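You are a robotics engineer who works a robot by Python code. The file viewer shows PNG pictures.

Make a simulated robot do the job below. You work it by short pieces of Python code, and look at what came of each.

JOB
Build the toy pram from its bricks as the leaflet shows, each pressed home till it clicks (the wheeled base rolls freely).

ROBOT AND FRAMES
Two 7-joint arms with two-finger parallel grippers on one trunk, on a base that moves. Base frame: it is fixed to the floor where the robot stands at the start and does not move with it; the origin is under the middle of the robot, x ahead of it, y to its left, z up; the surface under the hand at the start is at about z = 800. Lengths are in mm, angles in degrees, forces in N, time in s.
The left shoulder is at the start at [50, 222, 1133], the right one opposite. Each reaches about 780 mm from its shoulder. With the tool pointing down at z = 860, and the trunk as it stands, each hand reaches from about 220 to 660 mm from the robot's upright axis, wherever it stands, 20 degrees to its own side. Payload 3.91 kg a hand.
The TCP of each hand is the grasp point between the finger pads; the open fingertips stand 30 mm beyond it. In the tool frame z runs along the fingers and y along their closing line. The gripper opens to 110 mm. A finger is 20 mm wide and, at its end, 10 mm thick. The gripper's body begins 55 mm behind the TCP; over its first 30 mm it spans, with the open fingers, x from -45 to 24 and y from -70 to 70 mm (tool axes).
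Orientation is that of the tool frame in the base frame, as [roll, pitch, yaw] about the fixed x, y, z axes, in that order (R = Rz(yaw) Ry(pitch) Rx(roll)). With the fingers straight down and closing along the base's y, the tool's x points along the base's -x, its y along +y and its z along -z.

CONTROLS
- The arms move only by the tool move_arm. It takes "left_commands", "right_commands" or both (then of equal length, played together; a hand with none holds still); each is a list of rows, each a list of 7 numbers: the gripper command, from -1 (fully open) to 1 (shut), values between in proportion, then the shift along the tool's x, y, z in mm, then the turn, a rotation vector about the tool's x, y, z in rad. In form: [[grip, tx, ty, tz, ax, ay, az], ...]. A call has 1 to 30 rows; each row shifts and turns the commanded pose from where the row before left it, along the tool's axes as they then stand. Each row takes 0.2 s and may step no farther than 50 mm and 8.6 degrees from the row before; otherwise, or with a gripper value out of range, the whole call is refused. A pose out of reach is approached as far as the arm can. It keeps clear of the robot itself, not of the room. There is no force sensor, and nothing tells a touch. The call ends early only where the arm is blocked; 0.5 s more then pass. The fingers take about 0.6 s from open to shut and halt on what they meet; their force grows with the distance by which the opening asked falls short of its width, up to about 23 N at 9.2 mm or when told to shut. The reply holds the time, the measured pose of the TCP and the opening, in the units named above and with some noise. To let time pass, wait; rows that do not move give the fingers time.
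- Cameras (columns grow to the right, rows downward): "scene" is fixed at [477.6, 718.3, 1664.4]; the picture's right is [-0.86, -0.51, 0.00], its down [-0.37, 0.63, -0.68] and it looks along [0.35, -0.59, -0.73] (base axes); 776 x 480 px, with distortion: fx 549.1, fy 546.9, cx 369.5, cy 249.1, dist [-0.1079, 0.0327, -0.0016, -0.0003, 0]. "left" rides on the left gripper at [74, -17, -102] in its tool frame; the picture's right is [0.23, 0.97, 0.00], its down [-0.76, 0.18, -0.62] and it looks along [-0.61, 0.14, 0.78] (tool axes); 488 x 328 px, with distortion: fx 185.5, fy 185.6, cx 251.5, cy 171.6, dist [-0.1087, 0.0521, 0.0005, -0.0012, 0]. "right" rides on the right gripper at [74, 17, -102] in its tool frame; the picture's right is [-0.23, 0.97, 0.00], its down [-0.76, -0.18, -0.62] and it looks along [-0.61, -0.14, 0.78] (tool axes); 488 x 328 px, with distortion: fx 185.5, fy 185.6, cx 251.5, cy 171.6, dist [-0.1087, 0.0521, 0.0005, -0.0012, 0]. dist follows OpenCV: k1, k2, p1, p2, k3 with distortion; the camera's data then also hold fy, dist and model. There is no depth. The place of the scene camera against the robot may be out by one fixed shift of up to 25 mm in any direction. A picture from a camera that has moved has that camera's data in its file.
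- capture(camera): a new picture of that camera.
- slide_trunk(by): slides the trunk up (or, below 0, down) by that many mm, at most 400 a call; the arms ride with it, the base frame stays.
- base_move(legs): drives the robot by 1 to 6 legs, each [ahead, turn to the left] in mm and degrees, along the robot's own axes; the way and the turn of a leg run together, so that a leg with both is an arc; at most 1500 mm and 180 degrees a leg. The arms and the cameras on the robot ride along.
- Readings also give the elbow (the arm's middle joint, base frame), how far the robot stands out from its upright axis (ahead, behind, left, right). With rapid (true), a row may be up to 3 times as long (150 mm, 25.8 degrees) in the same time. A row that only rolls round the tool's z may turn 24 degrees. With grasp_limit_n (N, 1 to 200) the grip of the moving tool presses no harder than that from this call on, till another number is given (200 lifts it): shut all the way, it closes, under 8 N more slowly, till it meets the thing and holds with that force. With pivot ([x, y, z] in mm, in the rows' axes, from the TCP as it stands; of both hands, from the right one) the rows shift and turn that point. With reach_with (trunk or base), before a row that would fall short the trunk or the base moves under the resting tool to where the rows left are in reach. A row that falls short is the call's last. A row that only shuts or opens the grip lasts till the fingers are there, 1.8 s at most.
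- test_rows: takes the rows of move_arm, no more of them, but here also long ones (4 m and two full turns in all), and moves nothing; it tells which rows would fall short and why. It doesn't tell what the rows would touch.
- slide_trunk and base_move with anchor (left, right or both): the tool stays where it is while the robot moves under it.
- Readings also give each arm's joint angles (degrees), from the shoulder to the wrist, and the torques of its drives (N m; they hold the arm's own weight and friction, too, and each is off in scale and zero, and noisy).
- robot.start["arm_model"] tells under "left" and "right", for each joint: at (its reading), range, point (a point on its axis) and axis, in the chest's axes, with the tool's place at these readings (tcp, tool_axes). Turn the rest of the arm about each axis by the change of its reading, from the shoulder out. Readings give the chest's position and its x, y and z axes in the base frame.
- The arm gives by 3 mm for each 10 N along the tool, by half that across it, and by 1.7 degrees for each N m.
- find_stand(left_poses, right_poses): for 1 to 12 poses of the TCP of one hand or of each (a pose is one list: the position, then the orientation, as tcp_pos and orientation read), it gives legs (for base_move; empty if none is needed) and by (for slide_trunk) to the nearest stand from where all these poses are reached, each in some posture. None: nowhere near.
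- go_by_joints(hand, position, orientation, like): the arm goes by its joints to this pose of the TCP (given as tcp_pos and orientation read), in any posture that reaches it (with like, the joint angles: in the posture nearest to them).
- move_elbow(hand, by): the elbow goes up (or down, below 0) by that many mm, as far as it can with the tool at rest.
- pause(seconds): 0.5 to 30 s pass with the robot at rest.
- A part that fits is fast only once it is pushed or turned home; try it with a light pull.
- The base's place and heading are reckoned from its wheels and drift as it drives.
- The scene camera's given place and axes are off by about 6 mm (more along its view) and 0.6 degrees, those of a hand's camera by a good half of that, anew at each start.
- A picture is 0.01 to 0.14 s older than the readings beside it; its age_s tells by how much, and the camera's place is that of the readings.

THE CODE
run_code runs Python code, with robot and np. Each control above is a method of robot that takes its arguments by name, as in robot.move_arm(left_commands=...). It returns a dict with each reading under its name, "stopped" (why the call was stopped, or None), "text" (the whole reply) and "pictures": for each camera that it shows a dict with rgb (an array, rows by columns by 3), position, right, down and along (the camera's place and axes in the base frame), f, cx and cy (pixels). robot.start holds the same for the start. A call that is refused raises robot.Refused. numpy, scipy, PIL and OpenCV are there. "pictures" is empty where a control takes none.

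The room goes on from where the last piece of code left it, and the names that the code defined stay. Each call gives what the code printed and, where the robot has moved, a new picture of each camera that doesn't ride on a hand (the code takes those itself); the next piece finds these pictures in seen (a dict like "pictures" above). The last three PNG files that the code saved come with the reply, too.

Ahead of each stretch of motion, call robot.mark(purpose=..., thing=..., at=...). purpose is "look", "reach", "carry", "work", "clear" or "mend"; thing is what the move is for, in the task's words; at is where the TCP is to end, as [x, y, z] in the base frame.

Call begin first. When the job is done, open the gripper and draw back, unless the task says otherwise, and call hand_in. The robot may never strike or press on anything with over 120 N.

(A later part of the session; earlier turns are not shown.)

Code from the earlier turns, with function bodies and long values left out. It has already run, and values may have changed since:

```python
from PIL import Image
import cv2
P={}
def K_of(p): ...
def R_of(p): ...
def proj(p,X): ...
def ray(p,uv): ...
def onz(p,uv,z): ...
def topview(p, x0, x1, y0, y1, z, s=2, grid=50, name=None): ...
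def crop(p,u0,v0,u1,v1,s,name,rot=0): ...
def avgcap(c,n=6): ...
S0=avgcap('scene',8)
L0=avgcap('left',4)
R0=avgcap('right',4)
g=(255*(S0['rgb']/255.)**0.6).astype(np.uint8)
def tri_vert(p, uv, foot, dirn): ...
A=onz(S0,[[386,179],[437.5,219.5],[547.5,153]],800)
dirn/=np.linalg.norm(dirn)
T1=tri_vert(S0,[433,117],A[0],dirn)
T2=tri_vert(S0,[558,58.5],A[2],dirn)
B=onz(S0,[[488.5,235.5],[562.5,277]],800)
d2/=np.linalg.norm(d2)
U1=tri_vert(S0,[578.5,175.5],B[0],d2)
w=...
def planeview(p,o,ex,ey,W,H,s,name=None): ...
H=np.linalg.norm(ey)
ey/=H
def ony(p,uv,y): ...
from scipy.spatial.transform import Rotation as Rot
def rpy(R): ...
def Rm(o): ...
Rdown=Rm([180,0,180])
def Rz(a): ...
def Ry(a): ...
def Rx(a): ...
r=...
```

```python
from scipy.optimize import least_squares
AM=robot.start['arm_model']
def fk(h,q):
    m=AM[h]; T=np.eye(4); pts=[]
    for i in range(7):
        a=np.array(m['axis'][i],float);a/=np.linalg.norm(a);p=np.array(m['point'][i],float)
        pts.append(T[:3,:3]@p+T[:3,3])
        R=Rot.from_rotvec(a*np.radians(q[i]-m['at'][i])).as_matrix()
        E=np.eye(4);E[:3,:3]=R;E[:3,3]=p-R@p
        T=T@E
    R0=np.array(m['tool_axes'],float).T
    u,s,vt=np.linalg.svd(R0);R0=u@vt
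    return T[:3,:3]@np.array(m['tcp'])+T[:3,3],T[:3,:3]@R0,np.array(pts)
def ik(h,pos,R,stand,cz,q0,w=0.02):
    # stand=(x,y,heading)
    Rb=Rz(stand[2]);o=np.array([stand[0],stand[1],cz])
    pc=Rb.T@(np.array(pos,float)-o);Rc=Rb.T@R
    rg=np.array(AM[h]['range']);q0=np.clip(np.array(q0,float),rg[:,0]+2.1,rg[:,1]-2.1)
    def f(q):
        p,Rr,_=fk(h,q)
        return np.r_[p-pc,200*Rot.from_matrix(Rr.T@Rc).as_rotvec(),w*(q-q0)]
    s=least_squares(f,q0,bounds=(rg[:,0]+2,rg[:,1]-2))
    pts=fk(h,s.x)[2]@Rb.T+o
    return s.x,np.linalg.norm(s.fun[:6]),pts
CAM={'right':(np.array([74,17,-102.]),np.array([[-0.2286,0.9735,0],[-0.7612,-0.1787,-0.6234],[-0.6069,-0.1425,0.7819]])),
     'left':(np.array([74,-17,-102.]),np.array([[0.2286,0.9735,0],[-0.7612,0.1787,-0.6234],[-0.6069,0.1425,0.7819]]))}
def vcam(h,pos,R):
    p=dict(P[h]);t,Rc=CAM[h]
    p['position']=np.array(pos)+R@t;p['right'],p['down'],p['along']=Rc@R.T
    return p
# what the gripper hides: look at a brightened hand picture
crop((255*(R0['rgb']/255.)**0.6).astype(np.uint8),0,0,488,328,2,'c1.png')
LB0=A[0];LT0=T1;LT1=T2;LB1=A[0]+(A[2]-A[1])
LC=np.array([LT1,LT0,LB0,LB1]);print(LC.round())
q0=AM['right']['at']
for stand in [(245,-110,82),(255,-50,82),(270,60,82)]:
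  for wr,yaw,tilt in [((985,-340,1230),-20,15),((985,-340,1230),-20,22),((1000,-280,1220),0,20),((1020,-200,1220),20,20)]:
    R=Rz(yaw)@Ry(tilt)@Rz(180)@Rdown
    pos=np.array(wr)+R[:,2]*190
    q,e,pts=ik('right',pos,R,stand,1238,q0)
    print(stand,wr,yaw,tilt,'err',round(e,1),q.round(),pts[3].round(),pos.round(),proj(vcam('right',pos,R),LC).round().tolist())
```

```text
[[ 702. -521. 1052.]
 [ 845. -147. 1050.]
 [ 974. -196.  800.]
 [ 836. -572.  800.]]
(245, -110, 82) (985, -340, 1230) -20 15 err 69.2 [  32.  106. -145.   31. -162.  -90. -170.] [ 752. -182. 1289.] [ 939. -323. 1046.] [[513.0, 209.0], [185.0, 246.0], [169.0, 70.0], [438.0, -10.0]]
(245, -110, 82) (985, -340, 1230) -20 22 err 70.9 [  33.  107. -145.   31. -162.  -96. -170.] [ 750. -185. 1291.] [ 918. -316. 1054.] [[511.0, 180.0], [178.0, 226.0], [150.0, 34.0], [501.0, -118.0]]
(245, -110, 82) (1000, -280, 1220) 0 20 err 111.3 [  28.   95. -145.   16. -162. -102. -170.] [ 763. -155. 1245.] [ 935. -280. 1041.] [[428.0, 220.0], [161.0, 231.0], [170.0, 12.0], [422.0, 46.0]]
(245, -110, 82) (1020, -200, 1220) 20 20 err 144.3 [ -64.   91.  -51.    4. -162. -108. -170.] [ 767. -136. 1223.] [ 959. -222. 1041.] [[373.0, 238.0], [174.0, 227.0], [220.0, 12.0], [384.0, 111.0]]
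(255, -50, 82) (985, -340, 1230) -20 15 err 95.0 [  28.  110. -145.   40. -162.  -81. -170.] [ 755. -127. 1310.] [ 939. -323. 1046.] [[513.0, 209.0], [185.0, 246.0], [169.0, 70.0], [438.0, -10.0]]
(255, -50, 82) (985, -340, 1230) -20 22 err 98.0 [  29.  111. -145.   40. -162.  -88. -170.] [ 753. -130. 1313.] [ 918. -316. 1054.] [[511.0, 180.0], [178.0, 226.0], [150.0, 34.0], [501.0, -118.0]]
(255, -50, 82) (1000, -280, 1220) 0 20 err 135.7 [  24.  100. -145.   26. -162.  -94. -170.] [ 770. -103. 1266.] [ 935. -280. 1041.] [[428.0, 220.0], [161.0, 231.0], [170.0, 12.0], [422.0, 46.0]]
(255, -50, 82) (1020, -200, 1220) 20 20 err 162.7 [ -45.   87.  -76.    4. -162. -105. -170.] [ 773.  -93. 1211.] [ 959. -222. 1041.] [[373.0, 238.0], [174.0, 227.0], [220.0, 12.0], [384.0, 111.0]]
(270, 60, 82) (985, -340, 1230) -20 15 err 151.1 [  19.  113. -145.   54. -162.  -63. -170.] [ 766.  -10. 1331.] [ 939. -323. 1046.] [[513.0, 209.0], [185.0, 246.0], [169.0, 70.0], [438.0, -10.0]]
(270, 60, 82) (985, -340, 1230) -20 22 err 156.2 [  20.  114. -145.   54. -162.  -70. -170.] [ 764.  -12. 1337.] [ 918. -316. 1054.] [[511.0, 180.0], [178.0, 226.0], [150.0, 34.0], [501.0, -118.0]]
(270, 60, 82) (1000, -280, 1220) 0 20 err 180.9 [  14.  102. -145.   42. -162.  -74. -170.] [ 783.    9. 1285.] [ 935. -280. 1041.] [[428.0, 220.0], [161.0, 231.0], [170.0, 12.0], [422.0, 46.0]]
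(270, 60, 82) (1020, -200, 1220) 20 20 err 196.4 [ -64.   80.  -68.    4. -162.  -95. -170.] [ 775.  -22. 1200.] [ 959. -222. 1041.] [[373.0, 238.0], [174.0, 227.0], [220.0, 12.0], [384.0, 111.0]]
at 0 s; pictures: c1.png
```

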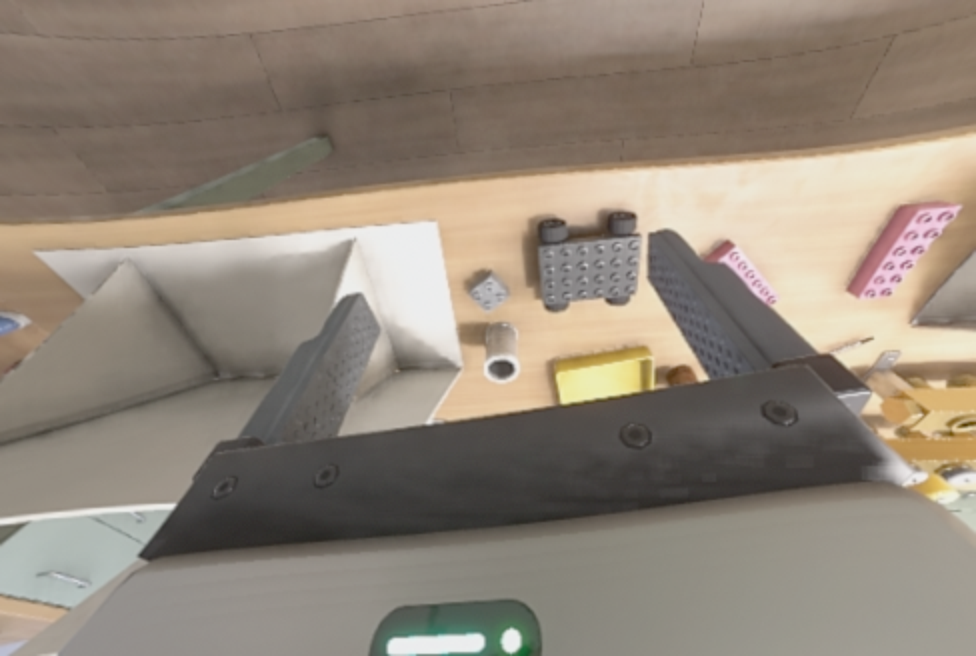

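```python
q1=[100,80,-90,30,-85,95,0]
for stand in [(245,-110,82),(255,-50,82),(215,-190,45),(265,-110,82)]:
  for wr,yaw,tilt in [((985,-340,1230),-20,15),((985,-340,1230),-20,22),((1000,-280,1220),0,20),((1020,-200,1220),20,20)]:
    R=Rz(yaw)@Ry(tilt)@Rz(180)@Rdown
    pos=np.array(wr)+R[:,2]*190
    q,e,pts=ik('right',pos,R,stand,1238,q1)
    print(stand,wr,yaw,tilt,'err',round(e,1),q.round(),pts[3].round(),pos.round(),proj(vcam('right',pos,R),LC).round().tolist())
```

```text
(245, -110, 82) (985, -340, 1230) -20 15 err 0.0 [ 91. 125. -91.  35. -87. 104.  12.] [ 703. -281. 1234.] [ 939. -323. 1046.] [[513.0, 209.0], [185.0, 246.0], [169.0, 70.0], [438.0, -10.0]]
(245, -110, 82) (985, -340, 1230) -20 22 err 0.0 [ 91. 125. -92.  35. -85. 111.  13.] [ 703. -281. 1235.] [ 918. -316. 1054.] [[511.0, 180.0], [178.0, 226.0], [150.0, 34.0], [501.0, -118.0]]
(245, -110, 82) (1000, -280, 1220) 0 20 err 0.0 [ 91. 122. -95.  42. -87. 107.   2.] [ 712. -269. 1234.] [ 935. -280. 1041.] [[428.0, 220.0], [161.0, 231.0], [170.0, 12.0], [422.0, 46.0]]
(245, -110, 82) (1020, -200, 1220) 20 20 err 0.0 [ 90. 114. -95.  43. -90. 106. -10.] [ 734. -234. 1236.] [ 959. -222. 1041.] [[373.0, 238.0], [174.0, 227.0], [220.0, 12.0], [384.0, 111.0]]
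(255, -50, 82) (985, -340, 1230) -20 15 err 2.4 [ 91. 117. -94.   8. -89. 103.  -8.] [ 736. -188. 1234.] [ 939. -323. 1046.] [[513.0, 209.0], [185.0, 246.0], [169.0, 70.0], [438.0, -10.0]]
(255, -50, 82) (985, -340, 1230) -20 22 err 2.4 [ 91. 117. -95.   8. -89. 110.  -8.] [ 736. -188. 1234.] [ 918. -316. 1054.] [[511.0, 180.0], [178.0, 226.0], [150.0, 34.0], [501.0, -118.0]]
(255, -50, 82) (1000, -280, 1220) 0 20 err 0.0 [ 91. 123. -96.  31. -89. 107. -10.] [ 720. -211. 1234.] [ 935. -280. 1041.] [[428.0, 220.0], [161.0, 231.0], [170.0, 12.0], [422.0, 46.0]]
(255, -50, 82) (1020, -200, 1220) 20 20 err 0.0 [ 89. 119. -96.  40. -90. 105. -18.] [ 732. -194. 1238.] [ 959. -222. 1041.] [[373.0, 238.0], [174.0, 227.0], [220.0, 12.0], [384.0, 111.0]]
(215, -190, 45) (985, -340, 1230) -20 15 err 0.0 [ 90.  61. -92.  28. -80. 101.  32.] [ 699. -376. 1236.] [ 939. -323. 1046.] [[513.0, 209.0], [185.0, 246.0], [169.0, 70.0], [438.0, -10.0]]
(215, -190, 45) (985, -340, 1230) -20 22 err 0.0 [ 89.  61. -91.  28. -77. 107.  33.] [ 699. -376. 1236.] [ 918. -316. 1054.] [[511.0, 180.0], [178.0, 226.0], [150.0, 34.0], [501.0, -118.0]]
(215, -190, 45) (1000, -280, 1220) 0 20 err 5.0 [ 88.  46. -92.   8. -84. 107.   7.] [ 705. -296. 1229.] [ 935. -280. 1041.] [[428.0, 220.0], [161.0, 231.0], [170.0, 12.0], [422.0, 46.0]]
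(215, -190, 45) (1020, -200, 1220) 20 20 err 26.5 [ 89.  38. -94.   8. -88. 103.  -6.] [ 701. -258. 1232.] [ 959. -222. 1041.] [[373.0, 238.0], [174.0, 227.0], [220.0, 12.0], [384.0, 111.0]]
(265, -110, 82) (985, -340, 1230) -20 15 err 0.0 [ 91. 132. -91.  47. -86. 104.  18.] [ 698. -307. 1233.] [ 939. -323. 1046.] [[513.0, 209.0], [185.0, 246.0], [169.0, 70.0], [438.0, -10.0]]
(265, -110, 82) (985, -340, 1230) -20 22 err 0.0 [ 91. 132. -91.  47. -83. 110.  19.] [ 698. -307. 1234.] [ 918. -316. 1054.] [[511.0, 180.0], [178.0, 226.0], [150.0, 34.0], [501.0, -118.0]]
(265, -110, 82) (1000, -280, 1220) 0 20 err 0.0 [ 91. 128. -94.  53. -86. 107.   7.] [ 712. -293. 1234.] [ 935. -280. 1041.] [[428.0, 220.0], [161.0, 231.0], [170.0, 12.0], [422.0, 46.0]]
(265, -110, 82) (1020, -200, 1220) 20 20 err 0.0 [ 90. 120. -94.  54. -89. 106.  -4.] [ 738. -260. 1237.] [ 959. -222. 1041.] [[373.0, 238.0], [174.0, 227.0], [220.0, 12.0], [384.0, 111.0]]
at 0 s; pictures: none, as the robot has not moved
```

```python
robot.mark(purpose='look',thing='leaflet',at=[930,-290,1050])
r=robot.slide_trunk(by=100)
print(r['text'])
S1=avgcap('scene',4)
g=(255*(S1['rgb']/255.)**0.6).astype(np.uint8)
crop(g,560,230,776,480,4,'c1.png')
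R1=avgcap('right',4);L1=avgcap('left',4)
crop(R1,0,0,488,328,2,'c2.png')
```

```text
time_s: 1.8
left_tcp_pos: [400.0, 239.4, 1169.4]
left_orientation: [-180.0, -0.1, -180.0]
left_grip_width: 109.9
left_joint angles: [93.6, 54.2, -69.4, 109.1, 100.3, -111.4, 57.2]
left_joint torques: [10.98, -1.03, 5.97, -0.01, 0.15, -0.07, -0.01]
left_elbow: [235.5, 454.4, 1247.8]
right_tcp_pos: [461.7, -61.8, 1155.6]
right_orientation: [179.9, 0.0, 179.9]
right_grip_width: 110.0
right_joint angles: [105.0, 21.6, -89.5, 86.0, -76.5, 96.8, -114.6]
right_joint torques: [15.2, 0.41, 6.0, -1.64, 0.29, 0.17, -0.03]
right_elbow: [323.8, -314.1, 1303.5]
trunk travel left (down, up): [-475.0, 7.0]
robot x, y, heading: [-2.8, -1.6, 0.1]
stands out: [507.0, 293.0, 522.0, 372.0]
chest position: [1.0, -0.6, 1231.7]
chest axes: [[1.0, 0.0, -0.0003], [0.0, 1.0, 0.0], [0.0003, 0.0, 1.0]]
at 2 s; pictures: scene, c1.png, c2.png
```

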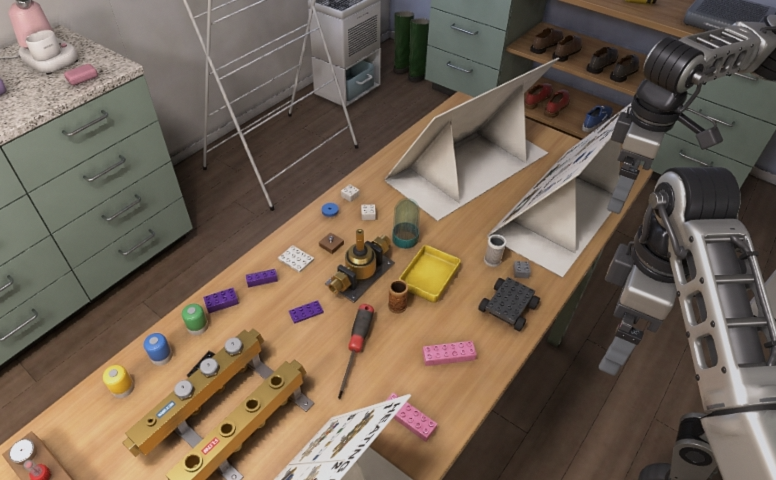

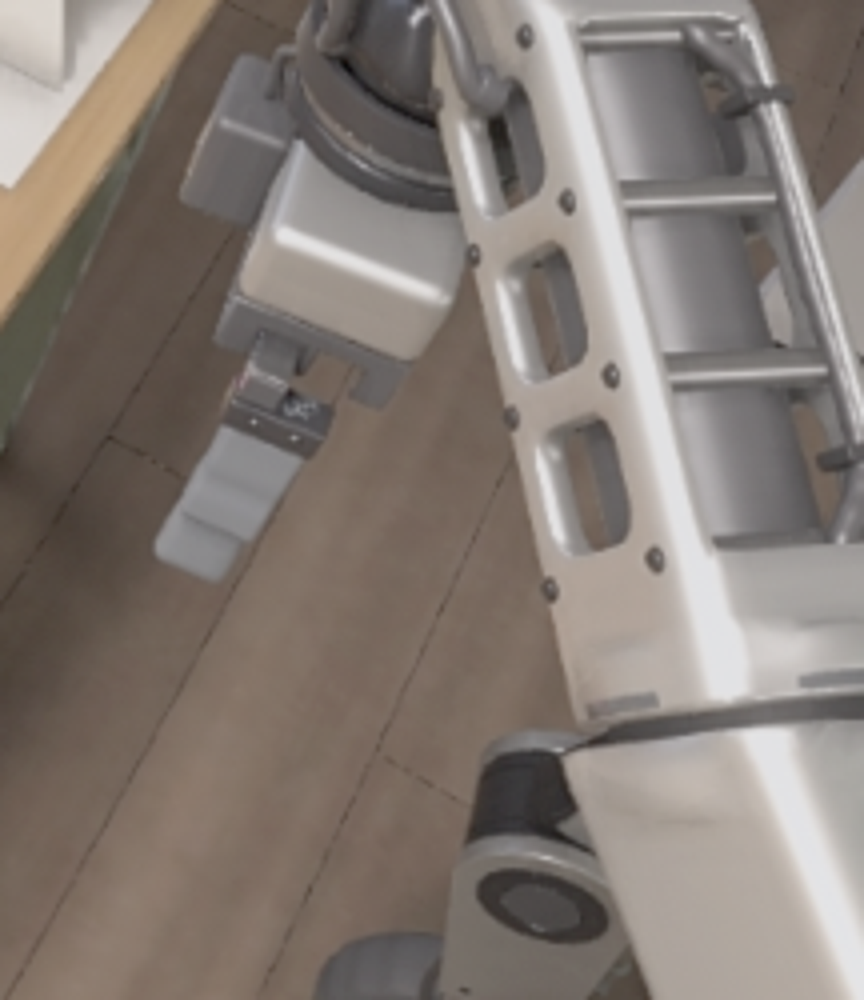

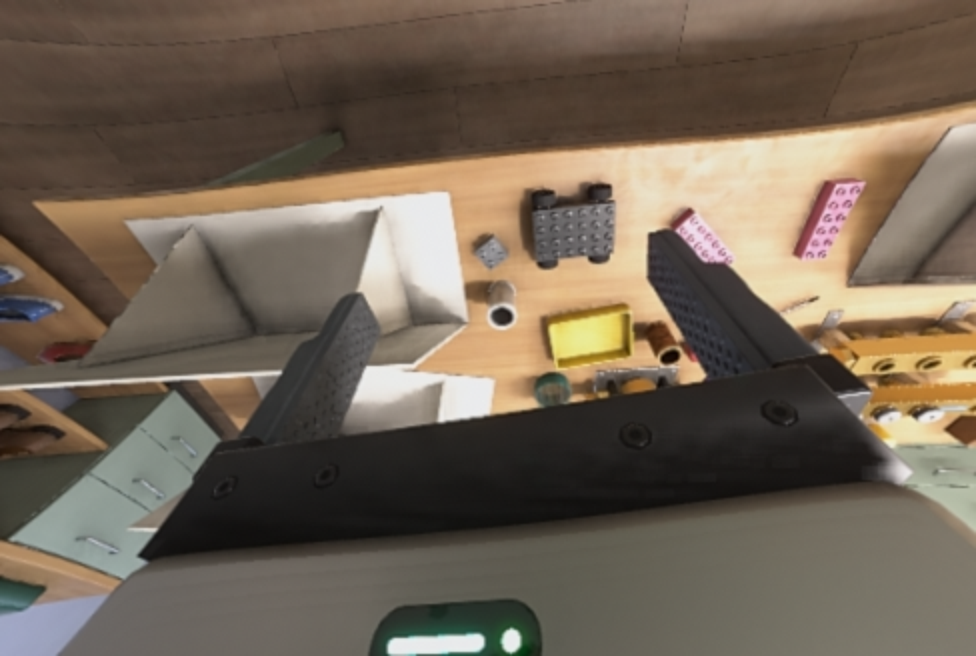

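```python
for w_ in [30,40,50,60,70,80]:
    print(w_,ony(S1,[[692,440]],w_).round(),ony(S1,[[694,414]],-w_).round(),'pivot',ony(S1,[[696,457]],w_).round(),'front',ony(S1,[[673,452]],w_).round(), 'old pivot',ony(S0,[[655,446]],w_).round())
print(onz(S1,[[640,474],[655,464],[670,465]],200).round(),onz(S1,[[640,474],[655,464]],300).round())
# table edge by hand camera
print(onz(R1,[[17,101],[230,76],[330,69],[470,55]],800).round())
```

```text
30 [[149.  30. 655.]] [[155. -30. 656.]] pivot [[118.  30. 605.]] front [[158.  30. 586.]] old pivot [[192.  30. 578.]]
40 [[153.  40. 670.]] [[151. -40. 642.]] pivot [[124.  40. 620.]] front [[162.  40. 602.]] old pivot [[196.  40. 594.]]
50 [[158.  50. 684.]] [[147. -50. 629.]] pivot [[129.  50. 636.]] front [[167.  50. 617.]] old pivot [[201.  50. 609.]]
60 [[163.  60. 699.]] [[142. -60. 615.]] pivot [[134.  60. 651.]] front [[172.  60. 633.]] old pivot [[205.  60. 625.]]
70 [[168.  70. 714.]] [[138. -70. 602.]] pivot [[139.  70. 667.]] front [[176.  70. 649.]] old pivot [[209.  70. 641.]]
80 [[173.  80. 728.]] [[134. -80. 588.]] pivot [[144.  80. 682.]] front [[181.  80. 664.]] old pivot [[213.  80. 657.]]
[[ 112. -107.  200.]
 [  81. -156.  200.]
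 [  43. -174.  200.]] [[137. -51. 300.]
 [108. -96. 300.]]
[[ 395. -633.  800.]
 [ 460. -110.  800.]
 [ 495.  114.  800.]
 [ 539.  400.  800.]]
at 2 s; pictures: none, as the robot has not moved
```

```python
robot.mark(purpose='look',thing='leaflet',at=[930,-290,1050])
r=robot.base_move(legs=[[0,-9],[295,0],[0,42]])
print(r['text'])
S2=avgcap('scene',4)
R2=avgcap('right',4);L2=avgcap('left',4)
crop(R2,0,0,488,328,2,'c2.png');crop(L2,0,0,488,328,2,'c1.png')
```

```text
time_s: 10.3
left_tcp_pos: [574.9, 328.2, 1169.5]
left_orientation: [-180.0, 0.0, -157.4]
left_grip_width: 109.9
left_joint angles: [93.7, 54.2, -69.3, 109.1, 100.4, -111.5, 57.3]
left_joint torques: [10.3, -0.54, 5.62, -0.2, 0.02, 0.0, 0.02]
left_elbow: [343.7, 469.2, 1251.5]
right_tcp_pos: [746.7, 74.4, 1155.2]
right_orientation: [179.9, 0.0, -157.6]
right_grip_width: 110.0
right_joint angles: [105.0, 21.5, -89.4, 85.9, -76.5, 96.9, -114.5]
right_joint torques: [14.71, 0.11, 5.83, -1.59, 0.18, 0.05, -0.02]
right_elbow: [719.6, -209.6, 1305.3]
trunk travel left (down, up): [-473.0, 9.0]
robot x, y, heading: [299.6, -43.5, 22.7]
stands out: [506.0, 293.0, 522.0, 372.0]
chest position: [299.3, -45.1, 1232.9]
chest axes: [[0.9235, 0.3836, 0.0], [-0.3836, 0.9235, 0.0], [0.0, 0.0, 1.0]]
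stopped in leg 3: the robot was blocked (the scanner: something stands in the base's way); the commanded pose is now the measured one
at 10 s; pictures: scene, c2.png, c1.png
```

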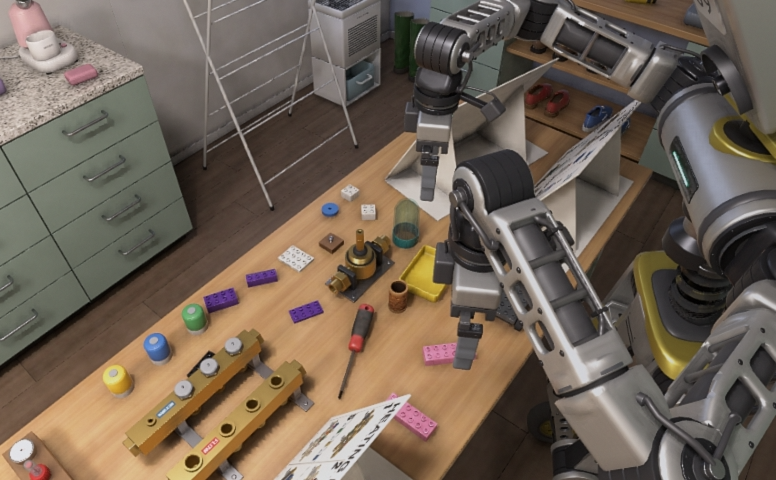

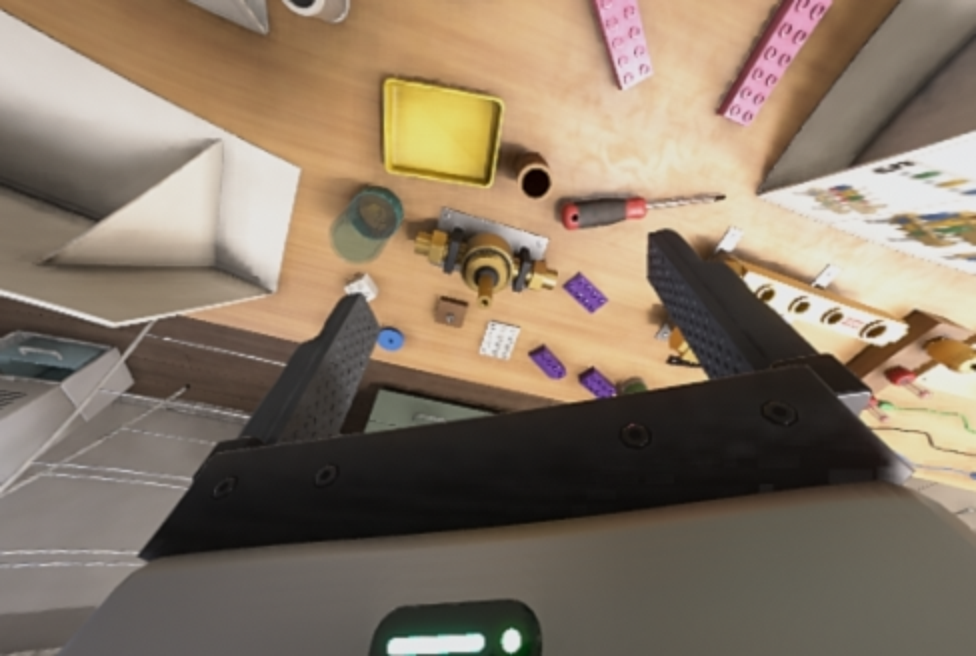

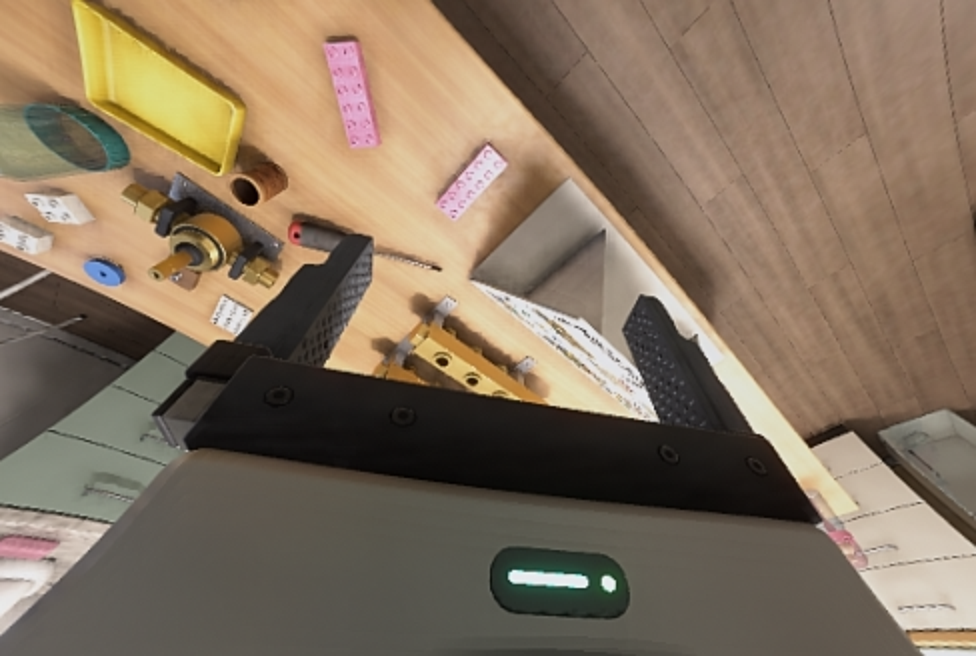

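```python
g=(255*(S2['rgb']/255.)**0.6).astype(np.uint8)
crop(g,480,40,776,480,2.6,'c1.png')
b=(0.5*S2['rgb']+0.5*S1['rgb']).astype(np.uint8)
crop(b,480,40,700,300,4,'c2.png')
topview(R2,450,1200,-500,600,800,s=1.3,grid=100,name='top.png');
```

```text
at 10 s; pictures: c1.png, c2.png, top.png
```

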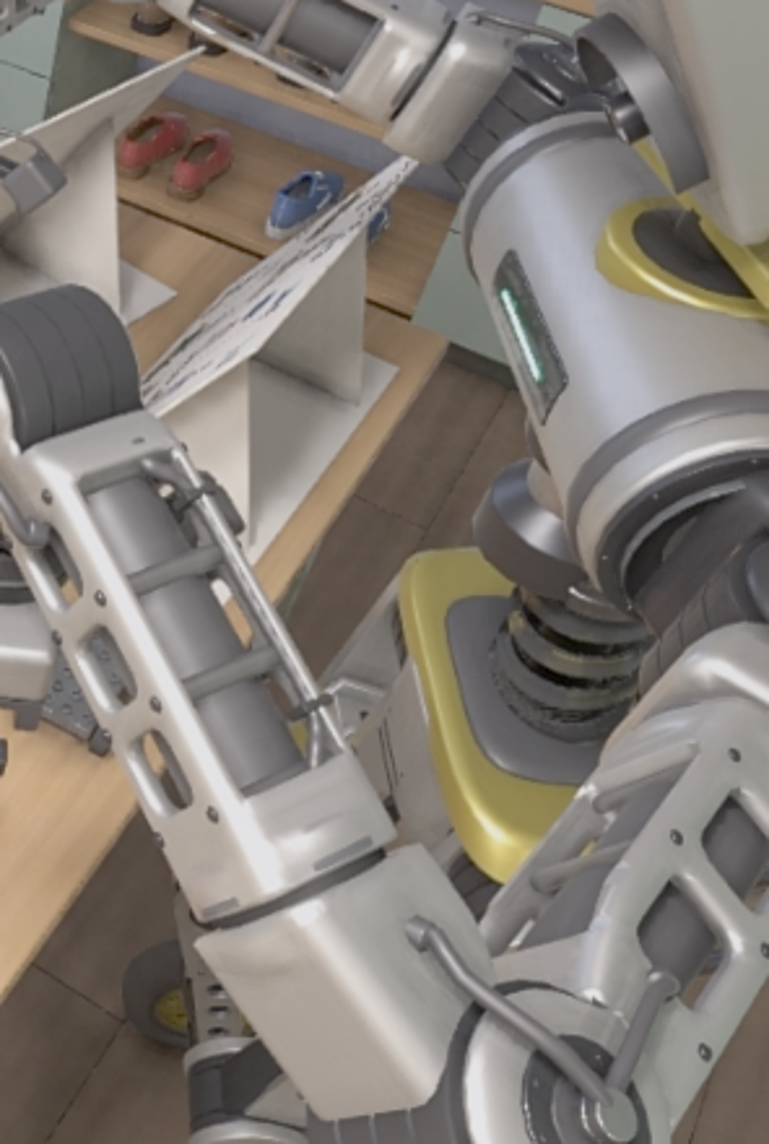

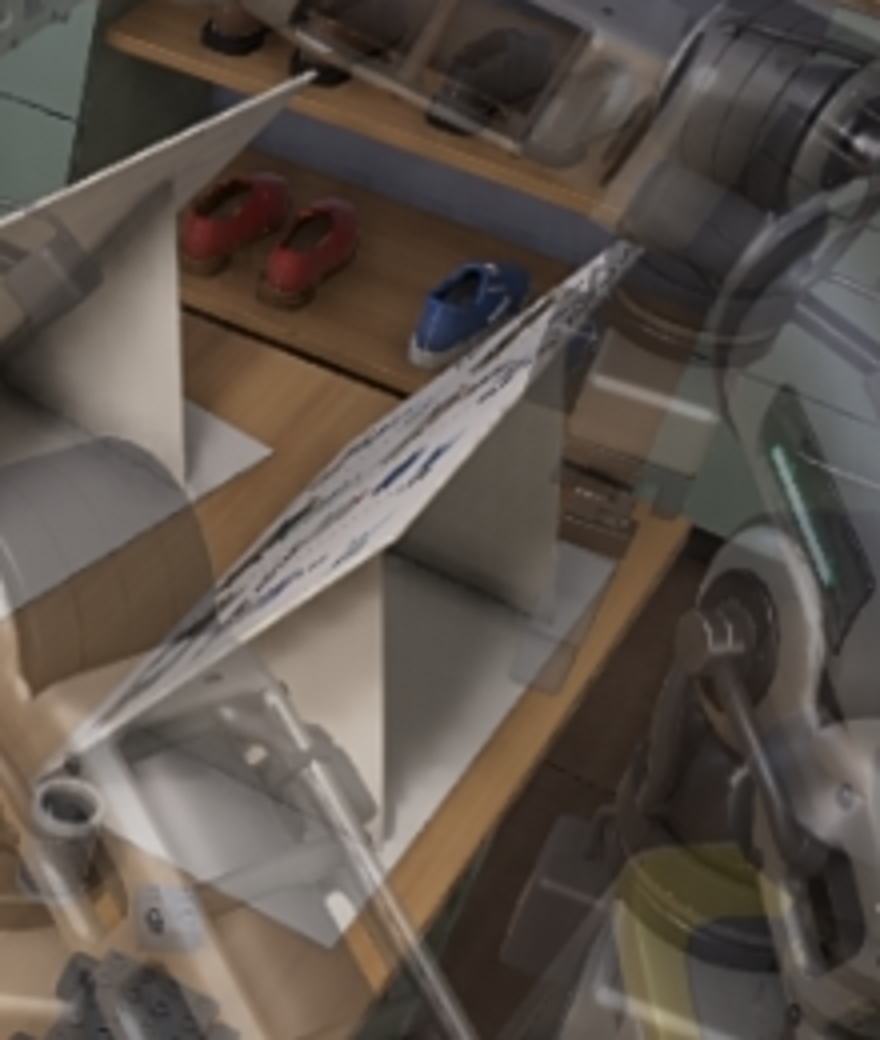

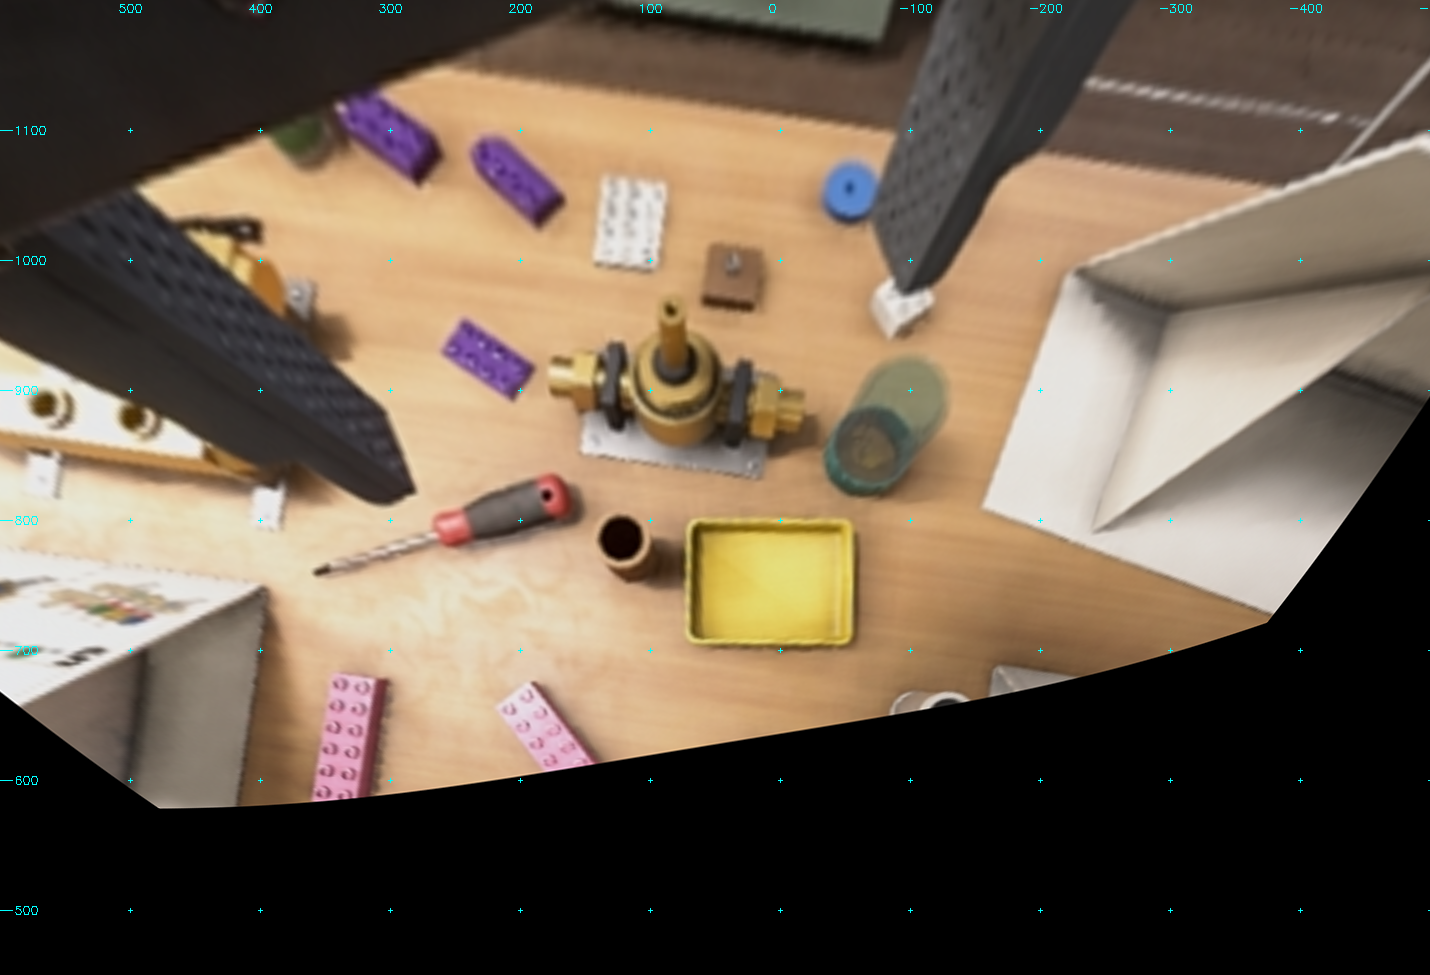

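```python
maskR=np.ones((328,488),np.uint8)
poly=np.array([[0,656],[0,650],[138,555],[222,443],[245,438],[300,345],[345,292],[368,292],[383,330],[345,432],[705,378],[645,280],[648,230],[672,227],[700,258],[730,265],[795,355],[830,352],[875,400],[870,425],[915,475],[976,530],[976,656]])/2
cv2.fillPoly(maskR,[poly.astype(np.int32)],0)
stand=(299.3,-45.1,22.6);cz=1232.9
aa,bb=np.meshgrid(np.linspace(0.02,.98,17),np.linspace(0.05,.98,13))
ex=LC[1]-LC[0];ey=LC[3]-LC[0]
G=LC[0]+aa[...,None]*ex+bb[...,None]*ey
exn=ex/np.linalg.norm(ex);eyn=ey/np.linalg.norm(ey)
def score(p):
    uv=proj(p,G);J1=proj(p,G+exn)-uv;J2=proj(p,G+eyn)-uv
    ok=(uv[...,0]>0)&(uv[...,0]<487)&(uv[...,1]>0)&(uv[...,1]<327)
    ii=np.clip(uv,0,[487,327]).astype(int);ok&=maskR[ii[...,1],ii[...,0]]>0
    sv=np.linalg.svd(np.stack([J1,J2],-1),compute_uv=False)[...,1]
    return ok.mean(),sv[ok].mean() if ok.any() else 0,sv[ok].min() if ok.any() else 0
res=[]
sh=np.array([299.3,-45.1,1232.9])+Rz(22.6)@np.array([50,-222,0])
for az in [-25,-18,-12,-6,0]:
  for wz in [1130,1170,1210,1250]:
    wr=sh+Rz(az)@np.array([np.sqrt(575**2-(wz-sh[2])**2),0,wz-sh[2]])
    for yaw in [-40,-25,-10,5,20]:
      for tilt in [10,20,28,35]:
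        R=Rz(yaw)@Ry(tilt)@Rz(180)@Rdown;pos=wr+R[:,2]*190
        res.append((score(vcam('right',pos,R)),az,wz,yaw,tilt,pos.round(),R))
res.sort(key=lambda t:-t[0][0]**2*t[0][1])
nL=np.cross(exn,eyn);nL*=np.sign(nL[0])
for t in res[:25]:
    q,e,pts=ik('right',t[5],t[6],stand,cz,q1)
    print(np.round(t[0],2),t[1:6],round(e,1),q.round(),'tip clr',round((t[5]+30*t[6][:,2]-LC[0])@nL),pts[3].round())
```

```text
[0.92 0.65 0.61] (-6, 1250, -10, 20, array([ 938., -280., 1071.])) 0.0 [ 93.  44. -93.  31. -81. 110.  21.] tip clr 104 [ 715. -321. 1243.]
[0.92 0.63 0.57] (-25, 1250, -10, 20, array([ 888., -462., 1071.])) 0.0 [ 95.  63. -96.  31. -87. 111.   1.] tip clr 120 [ 671. -408. 1244.]
[0.82 0.79 0.7 ] (-25, 1210, -10, 28, array([ 864., -458., 1042.])) 0.0 [  91.   62. -101.   31.  -80.  113.    1.] tip clr 82 [ 672. -407. 1232.]
[0.91 0.63 0.42] (-18, 1250, 5, 20, array([ 913., -414., 1071.])) 0.0 [ 95.  56. -97.  31. -89. 110.  -8.] tip clr 126 [ 691. -377. 1245.]
[0.86 0.67 0.48] (-12, 1250, -25, 20, array([ 934., -323., 1071.])) 0.0 [ 93.  50. -92.  31. -79. 109.  31.] tip clr 114 [ 704. -350. 1242.]
[0.75 0.87 0.76] (-25, 1170, -10, 28, array([ 861., -457., 1002.])) 0.0 [ 83.  62. -96.  31. -81. 109.   1.] tip clr 60 [ 671. -407. 1212.]
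[0.81 0.73 0.67] (-25, 1250, -10, 28, array([ 864., -458., 1082.])) 0.0 [ 107.   61. -128.   31.  -66.  113.   -1.] tip clr 102 [ 672. -403. 1267.]
[0.78 0.77 0.68] (-18, 1210, -10, 28, array([ 889., -393., 1042.])) 0.0 [  90.   56. -100.   31.  -78.  113.    8.] tip clr 82 [ 691. -378. 1231.]
[0.81 0.71 0.66] (-6, 1210, -10, 20, array([ 938., -280., 1031.])) 0.0 [ 88.  44. -93.  31. -80. 106.  21.] tip clr 84 [ 715. -321. 1225.]
[0.82 0.69 0.62] (-25, 1210, -10, 20, array([ 887., -462., 1031.])) 0.0 [ 89.  63. -96.  32. -84. 106.   1.] tip clr 99 [ 670. -409. 1228.]
[0.74 0.85 0.72] (-18, 1170, -10, 28, array([ 887., -392., 1002.])) 0.0 [ 83.  55. -95.  31. -79. 109.   8.] tip clr 61 [ 691. -376. 1210.]
[0.86 0.63 0.58] (-12, 1250, -10, 20, array([ 929., -339., 1071.])) 0.0 [ 93.  50. -94.  31. -83. 110.  15.] tip clr 115 [ 704. -350. 1243.]
[0.83 0.67 0.47] (-25, 1250, 5, 20, array([ 887., -479., 1071.])) 0.0 [ 96.  63. -98.  31. -91. 110. -15.] tip clr 125 [ 671. -408. 1245.]
[0.86 0.62 0.44] (-18, 1250, -25, 20, array([ 918., -381., 1071.])) 0.0 [ 93.  56. -93.  32. -81. 110.  25.] tip clr 119 [ 690. -379. 1242.]
[0.86 0.62 0.57] (-18, 1250, -10, 20, array([ 913., -397., 1071.])) 0.0 [ 94.  56. -95.  32. -85. 111.   9.] tip clr 120 [ 690. -378. 1244.]
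[0.76 0.78 0.66] (-12, 1210, -10, 28, array([ 905., -335., 1042.])) 0.0 [ 89.  50. -97.  31. -77. 113.  15.] tip clr 77 [ 705. -349. 1229.]
[0.81 0.69 0.45] (-18, 1210, 5, 20, array([ 912., -414., 1031.])) 0.0 [ 89.  56. -96.  31. -87. 106.  -7.] tip clr 105 [ 690. -378. 1228.]
[0.77 0.76 0.52] (-18, 1210, 5, 28, array([ 888., -416., 1042.])) 0.0 [  90.   56. -100.   31.  -85.  113.   -8.] tip clr 90 [ 691. -378. 1231.]
[0.88 0.58 0.3 ] (-12, 1250, 20, 20, array([ 932., -373., 1071.])) 0.0 [ 95.  50. -98.  31. -90. 109. -17.] tip clr 130 [ 704. -349. 1247.]
[0.79 0.72 0.47] (-12, 1210, 5, 28, array([ 904., -358., 1042.])) 0.0 [  91.   50. -101.   31.  -81.  113.   -2.] tip clr 85 [ 705. -349. 1232.]
[0.8 0.7 0.5] (-18, 1250, 5, 28, array([ 889., -416., 1082.])) 0.0 [ 103.   54. -123.   31.  -71.  113.   -9.] tip clr 110 [ 692. -372. 1265.]
[0.78 0.72 0.63] (-18, 1250, -10, 28, array([ 890., -393., 1082.])) 0.1 [ 103.   54. -124.   31.  -63.  113.    7.] tip clr 103 [ 692. -371. 1266.]
[0.82 0.65 0.45] (-25, 1250, -25, 28, array([ 871., -436., 1082.])) 0.0 [ 105.   61. -123.   31.  -62.  113.   16.] tip clr 100 [ 672. -404. 1263.]
[0.79 0.7  0.47] (-25, 1210, -25, 28, array([ 871., -436., 1042.])) 0.0 [ 89.  63. -96.  31. -77. 113.  17.] tip clr 81 [ 672. -407. 1228.]
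[0.81 0.66 0.45] (-12, 1250, 5, 28, array([ 904., -358., 1082.])) 0.0 [ 102.   48. -123.   31.  -67.  113.   -3.] tip clr 104 [ 705. -344. 1266.]
at 10 s; pictures: none, as the robot has not moved
```

```python
from scipy.interpolate import PchipInterpolator
ST={'last':r}
CMD={}
def sync(r,h=None):
    ST['last']=r
    for k in ([h] if h else ['left','right']):
        CMD[k]=(np.array(r[k+'_tcp_pos'],float),Rm(r[k+'_orientation']))
sync(r)
GRIP={'left':-1.,'right':-1.}
def TR(yaw,tilt=0,lean=0):
    # tool x points along heading yaw; tilt>0 swings fingers back toward -x(tool heading)
    return Rz(yaw)@Ry(tilt)@Rx(lean)@Rz(180)@Rdown
def g_of(w): return float(np.clip(1-2*w/110.,-1,1))
def rows_from(h,poses,grips):
    p,R=CMD[h];rows=[]
    for (p2,R2),g in zip(poses,grips):
        t=R.T@(p2-p);a=Rot.from_matrix(R.T@R2).as_rotvec()
        rows.append([float(g)]+t.tolist()+a.tolist());p,R=p2,R2
    return rows
def path(wps,vmax=45,amax=8.2,ease=True,nmin=2):
    # wps: list of [x,y,z,yaw,tilt,lean,grip]; smooth curve, rows spaced by the limits
    W=np.array(wps,float)
    seg=np.maximum(np.linalg.norm(np.diff(W[:,:3],axis=0),axis=1)/vmax,np.linalg.norm(np.diff(W[:,3:6],axis=0),axis=1)/amax)+1e-3
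    s=np.r_[0,np.cumsum(seg)];f=PchipInterpolator(s,W)
    ss=np.linspace(0,s[-1],600);D=f(ss)
    dl=np.maximum(np.linalg.norm(np.diff(D[:,:3],axis=0),axis=1)/vmax,np.linalg.norm(np.diff(D[:,3:6],axis=0),axis=1)/amax)+1e-9
    L=np.r_[0,np.cumsum(dl)]
    n=nmin
    while True:
        wts=np.ones(n)
        if ease and n>=3: wts[0]=wts[-1]=0.5
        if wts.sum()>=L[-1]: break
        n+=1
    tt=np.cumsum(wts)/wts.sum()*L[-1]
    return f(np.interp(tt,L,ss))
def toposes(D): return [(d[:3].copy(),TR(*d[3:6])) for d in D],[d[6] for d in D]
CUR={}
def go(h,wps,test=True,extra=0,dry=False,**kw):
    mv={k:kw.pop(k) for k in ['grasp_limit_n'] if k in kw}
    D=path([CUR[h]]+[list(w) for w in wps],**kw)
    if extra: D=np.r_[D,np.repeat(D[-1:],extra,0)]
    out=None
    for i in range(0,len(D),30):
        ps,gs=toposes(D[i:i+30]);rows=rows_from(h,ps,gs)
        if test or dry:
            t=robot.test_rows(**{h+'_commands':rows})
            if dry: print(len(D),t['text']);return D
            if 'short' in t['text'] and 'no row' not in t['text'].lower(): print('TEST:',t['text']);return None
        out=robot.move_arm(**{h+'_commands':rows},**mv);ST['last']=out
        CMD[h]=ps[-1];CUR[h]=list(D[i:i+30][-1])
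        if out['stopped']:
            print('STOPPED',out['stopped']);resync(h,out);break
    return out
def resync(h,r):
    sync(r,h);p,R=CMD[h]
    e=Rot.from_matrix(R@(Rz(180)@Rdown).T).as_euler('ZYX',degrees=True)
    if h in CUR: e[0]+=360*round((CUR[h][3]-e[0])/360)
    CUR[h]=list(p)+list(e)+[CUR[h][6] if h in CUR else -1]
resync('right',r);resync('left',r)
CUR['right'][3]+=360*(CUR['right'][3]<0)
print(CUR)
wps=[[880,-90,1165,95,0,0,-1],[935,-240,1130,15,10,0,-1],[936,-280,1066,-10,20,0,-1]]
D=go('right',wps,dry=True)
q=r['right_joint angles']
for d in D[::2]:
    q,e,pts=ik('right',d[:3],TR(*d[3:6]),stand,cz,q);print(d.round(),q.round(),round(e,1),pts[3].round())
```

```text
{'right': [np.float64(746.7), np.float64(74.4), np.float64(1155.2), np.float64(202.40000000000003), np.float64(0.0), np.float64(-0.09999999999999377), -1], 'left': [np.float64(574.9), np.float64(328.2), np.float64(1169.5), np.float64(-157.39999999999998), np.float64(0.0), np.float64(1.2722218725854067e-14), -1]}
28 every row is in reach
[ 7.530e+02  6.900e+01  1.156e+03  1.980e+02  0.000e+00 -0.000e+00
 -1.000e+00] [ 105.   23.  -90.   86.  -76.   97. -111.] 0.0 [ 719. -215. 1307.]
[ 7.77e+02  4.70e+01  1.16e+03  1.82e+02  0.00e+00 -0.00e+00 -1.00e+00] [ 106.   26.  -91.   85.  -76.   97. -100.] 0.0 [ 719. -233. 1309.]
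[ 7.990e+02  2.400e+01  1.162e+03  1.670e+02  0.000e+00 -0.000e+00
 -1.000e+00] [107.  29. -92.  84. -76.  97. -89.] 0.0 [ 718. -250. 1310.]
[ 8.200e+02 -0.000e+00  1.164e+03  1.510e+02  0.000e+00 -0.000e+00
 -1.000e+00] [107.  32. -94.  82. -76.  98. -78.] 0.0 [ 717. -266. 1310.]
[ 8.390e+02 -2.500e+01  1.165e+03  1.350e+02  0.000e+00 -0.000e+00
 -1.000e+00] [108.  35. -95.  80. -76.  98. -67.] 0.0 [ 715. -281. 1310.]
[ 8.570e+02 -5.100e+01  1.165e+03  1.190e+02  0.000e+00 -0.000e+00
 -1.000e+00] [109.  38. -96.  79. -77.  98. -56.] 0.0 [ 712. -296. 1310.]
[ 8.730e+02 -7.700e+01  1.165e+03  1.030e+02  0.000e+00 -0.000e+00
 -1.000e+00] [109.  41. -98.  77. -77.  98. -44.] 0.0 [ 708. -309. 1309.]
[ 8.870e+02 -1.040e+02  1.165e+03  8.700e+01  0.000e+00  0.000e+00
 -1.000e+00] [110.  43. -99.  75. -77.  98. -33.] 0.0 [ 705. -322. 1308.]
[ 9.020e+02 -1.340e+02  1.162e+03  7.100e+01  1.000e+00  0.000e+00
 -1.000e+00] [ 110.   45. -101.   72.  -78.   99.  -22.] 0.0 [ 702. -332. 1307.]
[ 9.150e+02 -1.650e+02  1.156e+03  5.500e+01  3.000e+00  0.000e+00
 -1.000e+00] [ 110.   46. -102.   68.  -79.  100.  -12.] 0.0 [ 700. -338. 1304.]
[ 9.260e+02 -1.950e+02  1.148e+03  3.900e+01  5.000e+00  0.000e+00
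 -1.000e+00] [ 109.   47. -104.   62.  -79.  102.   -2.] 0.0 [ 700. -341. 1301.]
[ 9.330e+02 -2.250e+02  1.137e+03  2.400e+01  8.000e+00  0.000e+00
 -1.000e+00] [ 108.   47. -105.   56.  -78.  103.    7.] 0.0 [ 701. -341. 1295.]
[ 9.35e+02 -2.51e+02  1.12e+03  8.00e+00  1.20e+01  0.00e+00 -1.00e+00] [ 106.   48. -106.   50.  -76.  105.   16.] 0.0 [ 703. -342. 1285.]
[ 9.360e+02 -2.740e+02  1.078e+03 -6.000e+00  1.800e+01  0.000e+00
 -1.000e+00] [  99.   46. -106.   38.  -72.  106.   21.] 0.0 [ 711. -330. 1261.]
at 10 s; pictures: scene
```

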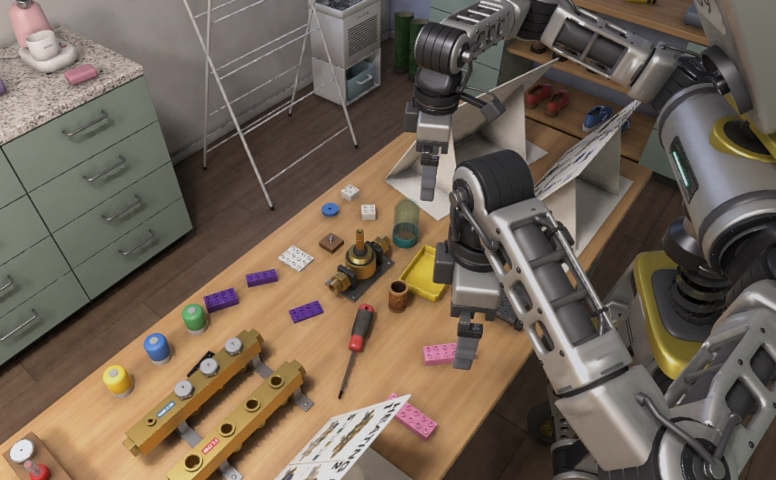

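```python
np.set_printoptions(suppress=True,precision=2,linewidth=160)
robot.mark(purpose='look',thing='leaflet',at=[936,-280,1066])
r=go('right',wps)
print(r['text'])
R3=avgcap('right',10)
crop(R3,0,0,488,328,2.5,'c1.png',rot=180)
planeview(R3,LC[0]-exn*40-eyn*30,exn,eyn,480,360,3.2,'c2.png');
```

```text
time_s: 16.3
left_tcp_pos: [574.8, 328.3, 1169.5]
left_orientation: [-180.0, 0.0, -157.4]
left_grip_width: 109.9
left_joint angles: [93.6, 54.2, -69.3, 109.1, 100.3, -111.5, 57.3]
left_joint torques: [10.38, -0.45, 5.43, -0.29, 0.04, 0.04, 0.02]
left_elbow: [343.7, 469.2, 1251.5]
right_tcp_pos: [937.1, -279.0, 1066.0]
right_orientation: [-180.0, 19.9, -10.3]
right_grip_width: 110.0
right_joint angles: [96.0, 43.9, -104.3, 32.3, -72.1, 106.9, 21.3]
right_joint torques: [15.82, -0.62, 2.66, -1.4, 0.2, 0.22, -0.07]
right_elbow: [712.3, -322.2, 1250.1]
right joints allow a turn about the tool's z of: [150.0, -190.0]
trunk travel left (down, up): [-473.0, 9.0]
robot x, y, heading: [299.6, -43.5, 22.7]
stands out: [604.0, 293.0, 522.0, 559.0]
chest position: [299.2, -45.1, 1233.2]
chest axes: [[0.9235, 0.3836, 0.0], [-0.3836, 0.9235, -0.0001], [-0.0001, 0.0001, 1.0]]
at 16 s; pictures: scene, c1.png, c2.png
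```

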